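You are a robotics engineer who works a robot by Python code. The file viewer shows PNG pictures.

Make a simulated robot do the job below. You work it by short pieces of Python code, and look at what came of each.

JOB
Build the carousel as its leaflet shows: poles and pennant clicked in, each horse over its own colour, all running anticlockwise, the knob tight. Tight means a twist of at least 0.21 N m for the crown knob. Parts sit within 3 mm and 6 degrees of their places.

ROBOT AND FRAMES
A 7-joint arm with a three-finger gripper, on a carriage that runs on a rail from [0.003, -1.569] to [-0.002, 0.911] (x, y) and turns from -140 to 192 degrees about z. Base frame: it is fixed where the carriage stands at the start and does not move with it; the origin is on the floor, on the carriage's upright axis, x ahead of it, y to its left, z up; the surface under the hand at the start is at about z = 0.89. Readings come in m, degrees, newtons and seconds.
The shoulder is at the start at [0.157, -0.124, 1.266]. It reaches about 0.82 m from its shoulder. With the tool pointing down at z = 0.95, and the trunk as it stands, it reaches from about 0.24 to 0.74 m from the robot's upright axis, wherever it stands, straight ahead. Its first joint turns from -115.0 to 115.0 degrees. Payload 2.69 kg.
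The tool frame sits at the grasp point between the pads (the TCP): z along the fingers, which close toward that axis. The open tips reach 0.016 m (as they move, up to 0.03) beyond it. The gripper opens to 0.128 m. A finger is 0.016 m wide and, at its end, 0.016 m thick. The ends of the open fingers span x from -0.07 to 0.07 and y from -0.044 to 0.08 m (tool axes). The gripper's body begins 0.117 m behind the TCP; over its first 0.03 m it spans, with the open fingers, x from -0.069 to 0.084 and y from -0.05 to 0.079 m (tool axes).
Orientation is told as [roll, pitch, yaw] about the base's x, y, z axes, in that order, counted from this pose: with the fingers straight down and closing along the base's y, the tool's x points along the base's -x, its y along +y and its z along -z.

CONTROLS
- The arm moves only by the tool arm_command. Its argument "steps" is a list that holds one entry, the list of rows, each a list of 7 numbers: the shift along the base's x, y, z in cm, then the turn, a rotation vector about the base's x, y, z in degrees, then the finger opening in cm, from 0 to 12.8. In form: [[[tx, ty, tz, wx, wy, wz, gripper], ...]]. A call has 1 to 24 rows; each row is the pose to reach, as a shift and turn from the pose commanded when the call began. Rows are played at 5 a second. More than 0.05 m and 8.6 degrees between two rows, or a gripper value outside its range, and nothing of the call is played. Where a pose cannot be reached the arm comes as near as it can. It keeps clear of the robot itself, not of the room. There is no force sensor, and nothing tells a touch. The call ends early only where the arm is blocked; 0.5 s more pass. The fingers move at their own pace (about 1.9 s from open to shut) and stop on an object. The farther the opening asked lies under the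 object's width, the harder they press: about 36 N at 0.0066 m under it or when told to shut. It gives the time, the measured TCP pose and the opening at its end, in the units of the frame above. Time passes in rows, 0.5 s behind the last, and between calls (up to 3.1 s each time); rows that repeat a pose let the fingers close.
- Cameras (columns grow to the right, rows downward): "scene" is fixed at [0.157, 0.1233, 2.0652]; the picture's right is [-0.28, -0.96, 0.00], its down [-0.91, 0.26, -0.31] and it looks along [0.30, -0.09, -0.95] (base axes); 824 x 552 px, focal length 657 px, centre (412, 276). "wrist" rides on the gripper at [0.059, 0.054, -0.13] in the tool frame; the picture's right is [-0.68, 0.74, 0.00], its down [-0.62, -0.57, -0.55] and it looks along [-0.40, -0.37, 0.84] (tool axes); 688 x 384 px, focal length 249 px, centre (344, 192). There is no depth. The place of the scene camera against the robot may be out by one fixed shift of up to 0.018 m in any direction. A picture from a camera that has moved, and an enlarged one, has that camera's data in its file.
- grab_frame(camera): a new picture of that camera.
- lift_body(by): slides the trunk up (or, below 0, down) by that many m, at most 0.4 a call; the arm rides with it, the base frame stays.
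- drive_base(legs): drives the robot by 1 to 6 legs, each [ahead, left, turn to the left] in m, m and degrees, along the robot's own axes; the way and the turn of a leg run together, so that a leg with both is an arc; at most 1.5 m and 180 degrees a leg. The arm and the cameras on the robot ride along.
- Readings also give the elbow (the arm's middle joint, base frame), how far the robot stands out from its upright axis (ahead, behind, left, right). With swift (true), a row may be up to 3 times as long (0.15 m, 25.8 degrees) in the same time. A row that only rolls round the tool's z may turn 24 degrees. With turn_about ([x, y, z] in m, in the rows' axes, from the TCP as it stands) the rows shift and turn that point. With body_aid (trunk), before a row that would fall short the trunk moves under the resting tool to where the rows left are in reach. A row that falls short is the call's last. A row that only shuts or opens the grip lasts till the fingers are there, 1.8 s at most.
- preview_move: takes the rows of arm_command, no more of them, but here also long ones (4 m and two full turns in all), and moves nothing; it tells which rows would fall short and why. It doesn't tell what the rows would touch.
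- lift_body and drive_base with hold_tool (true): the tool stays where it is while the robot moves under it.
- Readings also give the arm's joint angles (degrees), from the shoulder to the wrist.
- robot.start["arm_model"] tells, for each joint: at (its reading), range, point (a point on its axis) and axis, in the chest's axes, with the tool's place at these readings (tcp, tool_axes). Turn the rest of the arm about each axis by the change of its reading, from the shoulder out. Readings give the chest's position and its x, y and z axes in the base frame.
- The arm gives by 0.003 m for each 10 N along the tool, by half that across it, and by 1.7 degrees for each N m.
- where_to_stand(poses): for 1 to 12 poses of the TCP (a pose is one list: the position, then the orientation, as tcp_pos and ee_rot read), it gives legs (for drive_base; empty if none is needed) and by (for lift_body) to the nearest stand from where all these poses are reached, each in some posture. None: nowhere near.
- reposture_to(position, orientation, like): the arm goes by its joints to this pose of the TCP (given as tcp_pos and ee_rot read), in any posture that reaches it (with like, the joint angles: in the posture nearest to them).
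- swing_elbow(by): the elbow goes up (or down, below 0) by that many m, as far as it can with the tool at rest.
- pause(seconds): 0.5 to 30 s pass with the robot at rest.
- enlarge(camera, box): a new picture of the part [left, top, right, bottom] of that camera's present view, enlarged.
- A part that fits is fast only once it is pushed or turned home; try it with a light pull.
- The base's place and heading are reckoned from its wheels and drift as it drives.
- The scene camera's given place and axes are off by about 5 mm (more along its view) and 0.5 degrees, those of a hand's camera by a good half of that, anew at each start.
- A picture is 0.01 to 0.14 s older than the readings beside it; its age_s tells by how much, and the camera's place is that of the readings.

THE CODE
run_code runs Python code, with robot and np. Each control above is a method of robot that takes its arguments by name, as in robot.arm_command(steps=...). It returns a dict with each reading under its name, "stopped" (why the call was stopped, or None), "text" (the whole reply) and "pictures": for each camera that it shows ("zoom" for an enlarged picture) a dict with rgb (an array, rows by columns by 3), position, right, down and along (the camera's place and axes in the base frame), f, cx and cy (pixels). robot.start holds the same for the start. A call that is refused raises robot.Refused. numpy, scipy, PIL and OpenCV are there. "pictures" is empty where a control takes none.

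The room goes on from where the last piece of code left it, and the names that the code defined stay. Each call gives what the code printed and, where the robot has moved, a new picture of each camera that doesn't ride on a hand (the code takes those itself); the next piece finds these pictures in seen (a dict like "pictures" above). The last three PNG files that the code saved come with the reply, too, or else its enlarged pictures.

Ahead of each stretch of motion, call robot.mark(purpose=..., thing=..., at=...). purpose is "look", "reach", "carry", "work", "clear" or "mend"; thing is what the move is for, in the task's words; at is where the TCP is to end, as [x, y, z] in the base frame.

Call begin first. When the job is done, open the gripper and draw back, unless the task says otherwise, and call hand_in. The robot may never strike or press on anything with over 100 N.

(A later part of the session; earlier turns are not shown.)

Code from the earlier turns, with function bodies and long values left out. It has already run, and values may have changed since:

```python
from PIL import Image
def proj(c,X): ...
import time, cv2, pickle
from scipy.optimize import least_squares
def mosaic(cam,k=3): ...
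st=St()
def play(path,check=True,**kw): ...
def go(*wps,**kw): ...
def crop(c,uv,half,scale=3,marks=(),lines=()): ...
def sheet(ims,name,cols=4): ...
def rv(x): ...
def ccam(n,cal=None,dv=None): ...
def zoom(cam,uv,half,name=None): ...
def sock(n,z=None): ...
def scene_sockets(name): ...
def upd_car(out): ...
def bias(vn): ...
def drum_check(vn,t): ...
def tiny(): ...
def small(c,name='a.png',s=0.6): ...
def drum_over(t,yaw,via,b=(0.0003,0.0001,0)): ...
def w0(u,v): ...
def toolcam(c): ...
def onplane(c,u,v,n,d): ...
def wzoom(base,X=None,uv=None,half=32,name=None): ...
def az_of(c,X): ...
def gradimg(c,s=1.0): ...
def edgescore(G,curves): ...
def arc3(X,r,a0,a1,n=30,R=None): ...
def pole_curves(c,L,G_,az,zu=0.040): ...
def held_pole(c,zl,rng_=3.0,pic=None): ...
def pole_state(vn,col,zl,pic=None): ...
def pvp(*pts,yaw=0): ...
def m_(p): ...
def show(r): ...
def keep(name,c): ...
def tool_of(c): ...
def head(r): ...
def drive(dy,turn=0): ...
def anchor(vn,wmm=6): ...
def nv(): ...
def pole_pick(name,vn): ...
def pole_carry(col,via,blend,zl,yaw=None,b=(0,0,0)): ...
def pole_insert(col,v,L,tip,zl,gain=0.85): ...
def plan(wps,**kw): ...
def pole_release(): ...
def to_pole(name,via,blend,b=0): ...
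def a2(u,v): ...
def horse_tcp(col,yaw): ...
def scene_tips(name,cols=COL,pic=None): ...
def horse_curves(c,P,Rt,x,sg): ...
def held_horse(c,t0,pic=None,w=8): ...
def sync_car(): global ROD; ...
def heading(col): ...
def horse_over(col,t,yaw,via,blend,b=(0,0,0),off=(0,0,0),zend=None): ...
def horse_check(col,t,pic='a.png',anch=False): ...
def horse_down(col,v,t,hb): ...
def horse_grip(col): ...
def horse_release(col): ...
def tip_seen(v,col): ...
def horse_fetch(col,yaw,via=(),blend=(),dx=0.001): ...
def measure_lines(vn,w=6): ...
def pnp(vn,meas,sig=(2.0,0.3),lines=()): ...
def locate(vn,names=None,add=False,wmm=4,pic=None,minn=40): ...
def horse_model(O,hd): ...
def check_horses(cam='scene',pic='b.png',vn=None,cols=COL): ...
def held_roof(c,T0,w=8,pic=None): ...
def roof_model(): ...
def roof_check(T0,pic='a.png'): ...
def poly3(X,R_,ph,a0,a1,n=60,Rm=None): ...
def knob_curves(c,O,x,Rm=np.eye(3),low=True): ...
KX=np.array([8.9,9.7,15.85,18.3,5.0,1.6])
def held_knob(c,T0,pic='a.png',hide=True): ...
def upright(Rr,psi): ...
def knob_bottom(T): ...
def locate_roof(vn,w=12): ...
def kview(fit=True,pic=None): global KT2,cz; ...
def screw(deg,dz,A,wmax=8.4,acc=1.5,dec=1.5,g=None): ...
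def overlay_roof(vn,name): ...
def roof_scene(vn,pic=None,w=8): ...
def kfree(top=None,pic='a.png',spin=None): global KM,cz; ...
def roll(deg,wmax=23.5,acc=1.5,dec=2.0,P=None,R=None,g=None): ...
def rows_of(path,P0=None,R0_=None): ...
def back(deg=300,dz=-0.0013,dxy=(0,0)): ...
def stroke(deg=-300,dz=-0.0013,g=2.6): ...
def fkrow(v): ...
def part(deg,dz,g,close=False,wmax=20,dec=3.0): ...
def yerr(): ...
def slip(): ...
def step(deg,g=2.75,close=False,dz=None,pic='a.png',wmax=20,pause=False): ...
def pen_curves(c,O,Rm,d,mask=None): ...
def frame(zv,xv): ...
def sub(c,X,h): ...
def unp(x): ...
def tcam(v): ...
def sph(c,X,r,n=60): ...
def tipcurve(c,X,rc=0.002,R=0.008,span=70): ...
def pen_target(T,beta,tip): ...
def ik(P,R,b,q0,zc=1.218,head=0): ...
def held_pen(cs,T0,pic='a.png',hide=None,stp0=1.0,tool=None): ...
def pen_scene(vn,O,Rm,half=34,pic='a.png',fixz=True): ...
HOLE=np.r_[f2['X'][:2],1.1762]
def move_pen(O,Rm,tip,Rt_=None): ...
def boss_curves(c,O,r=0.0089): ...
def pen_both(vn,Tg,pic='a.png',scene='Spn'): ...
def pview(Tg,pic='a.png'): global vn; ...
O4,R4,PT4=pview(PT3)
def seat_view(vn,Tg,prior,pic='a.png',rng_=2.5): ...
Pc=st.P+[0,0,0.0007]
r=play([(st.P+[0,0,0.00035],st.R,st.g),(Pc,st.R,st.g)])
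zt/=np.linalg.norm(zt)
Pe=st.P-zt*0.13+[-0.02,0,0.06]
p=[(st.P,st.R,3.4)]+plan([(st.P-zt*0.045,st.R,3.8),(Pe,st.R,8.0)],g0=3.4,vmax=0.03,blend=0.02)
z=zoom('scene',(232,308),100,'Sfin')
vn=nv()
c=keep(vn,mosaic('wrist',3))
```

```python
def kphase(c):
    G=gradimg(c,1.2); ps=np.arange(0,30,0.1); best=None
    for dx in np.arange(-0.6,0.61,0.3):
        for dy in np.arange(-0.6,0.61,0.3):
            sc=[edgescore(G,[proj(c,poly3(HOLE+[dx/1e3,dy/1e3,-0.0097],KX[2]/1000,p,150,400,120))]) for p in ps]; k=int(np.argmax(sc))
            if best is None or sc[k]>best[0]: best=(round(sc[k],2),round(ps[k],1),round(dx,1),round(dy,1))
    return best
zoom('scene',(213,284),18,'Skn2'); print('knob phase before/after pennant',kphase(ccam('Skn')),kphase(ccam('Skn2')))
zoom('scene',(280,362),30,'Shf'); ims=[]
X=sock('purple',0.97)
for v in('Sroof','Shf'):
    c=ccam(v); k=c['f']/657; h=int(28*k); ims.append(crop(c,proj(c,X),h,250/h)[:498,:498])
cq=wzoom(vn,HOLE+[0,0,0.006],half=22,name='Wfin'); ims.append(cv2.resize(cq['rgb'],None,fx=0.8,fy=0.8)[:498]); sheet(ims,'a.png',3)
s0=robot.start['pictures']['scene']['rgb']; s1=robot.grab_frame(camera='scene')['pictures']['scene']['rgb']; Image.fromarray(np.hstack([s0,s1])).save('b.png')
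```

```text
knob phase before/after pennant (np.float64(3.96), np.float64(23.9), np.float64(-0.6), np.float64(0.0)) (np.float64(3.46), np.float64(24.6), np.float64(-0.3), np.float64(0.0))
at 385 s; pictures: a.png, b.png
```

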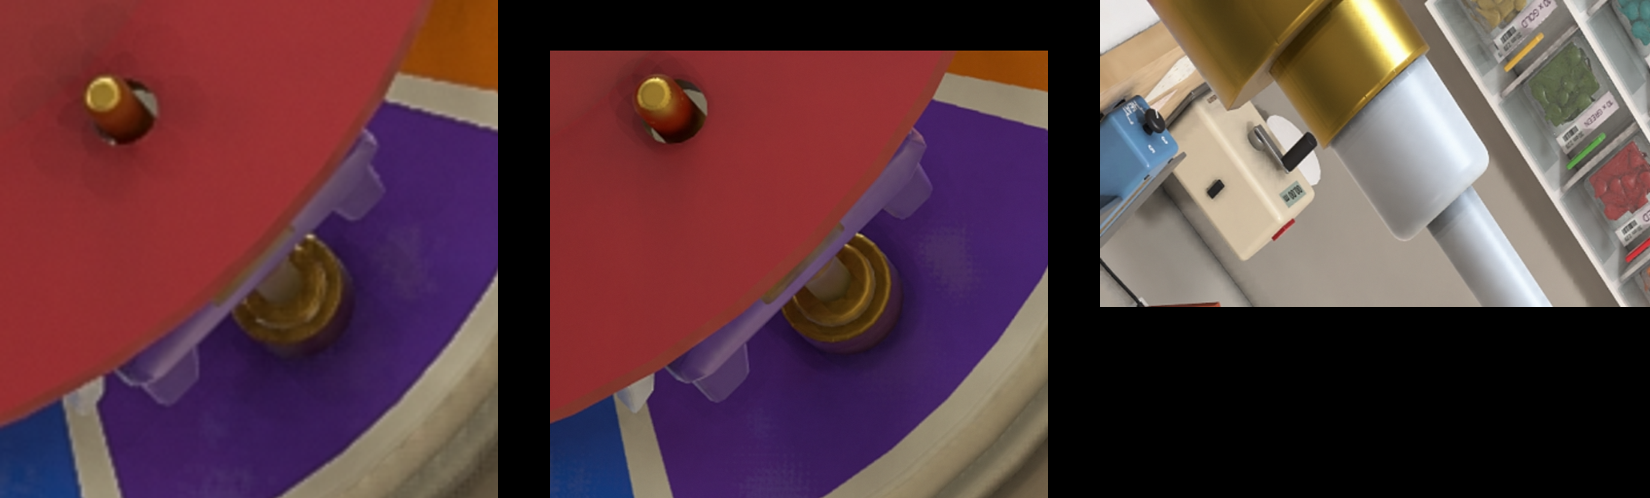

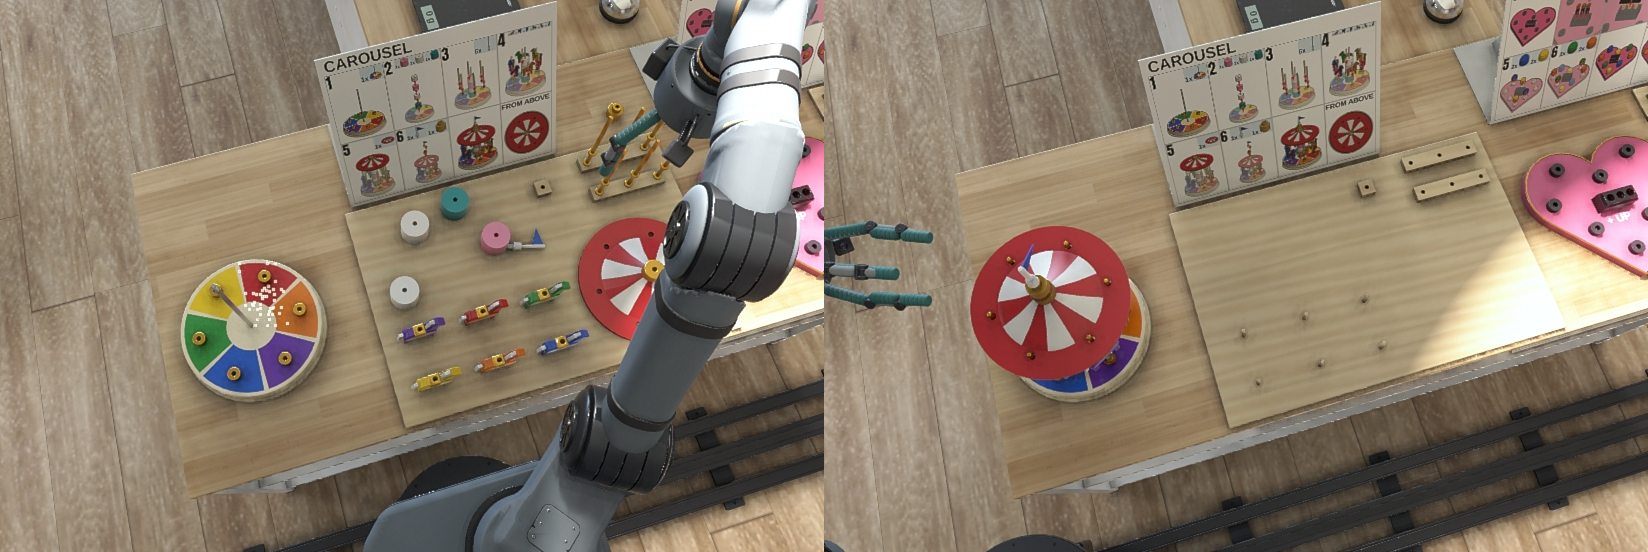

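```python
from scipy.ndimage import map_coordinates
ca,cb=ccam('Skn'),ccam('Skn2'); th=np.radians(np.arange(90,360,0.5)); rr=np.arange(0.0135,0.0175,0.0001)
def polar(c,x):
    T,R_=np.meshgrid(th+np.radians(x[2]),rr); X=np.stack([HOLE[0]+x[0]/1e3+R_*np.cos(T),HOLE[1]+x[1]/1e3+R_*np.sin(T),0*T+HOLE[2]-0.0097],-1).reshape(-1,3); uv=proj(c,X)
    g=cv2.GaussianBlur(c['rgb'].astype(np.float32).mean(2),(0,0),1.2); g=g-cv2.GaussianBlur(g,(0,0),8); v=map_coordinates(g,[uv[:,1]-.5,uv[:,0]-.5],order=1); return v/v.std()
A_=polar(ca,[0,0,0]); o=least_squares(lambda x:polar(cb,x)-A_,[0.01,0.01,0.1],loss='soft_l1',diff_step=None,x_scale=[.1,.1,.3],jac='3-point'); print('knob shift mm, turn deg',np.round(o.x,2))
print([(d,round(float(np.mean(polar(cb,[o.x[0],o.x[1],d])*A_)),3)) for d in(-2,-1,-0.5,0,0.5,1,2)])
sheet([ca['rgb'],cb['rgb']],'a.png',2)
```

```text
knob shift mm, turn deg [ 0.    0.01 -0.01]
[(-2, 0.757), (-1, 0.853), (-0.5, 0.89), (0, 0.903), (0.5, 0.888), (1, 0.849), (2, 0.75)]
at 385 s; pictures: a.png
```

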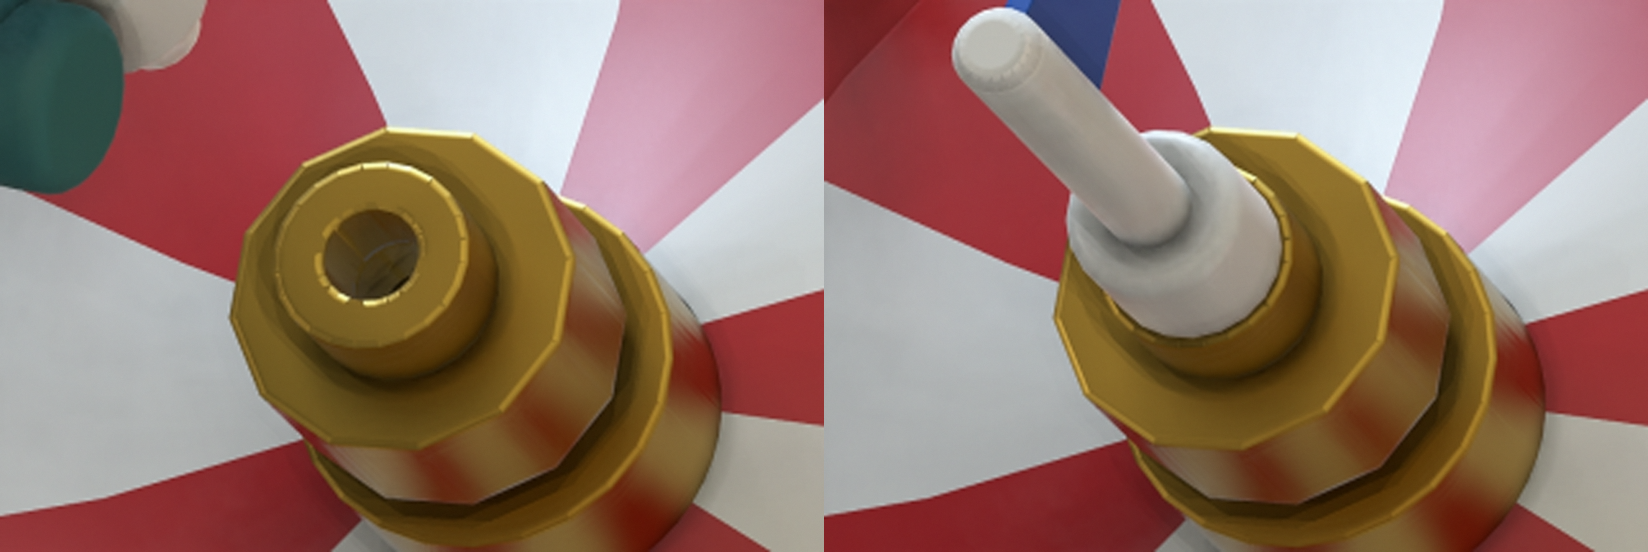

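Request:
hand_in()

```text
Handed in.
```

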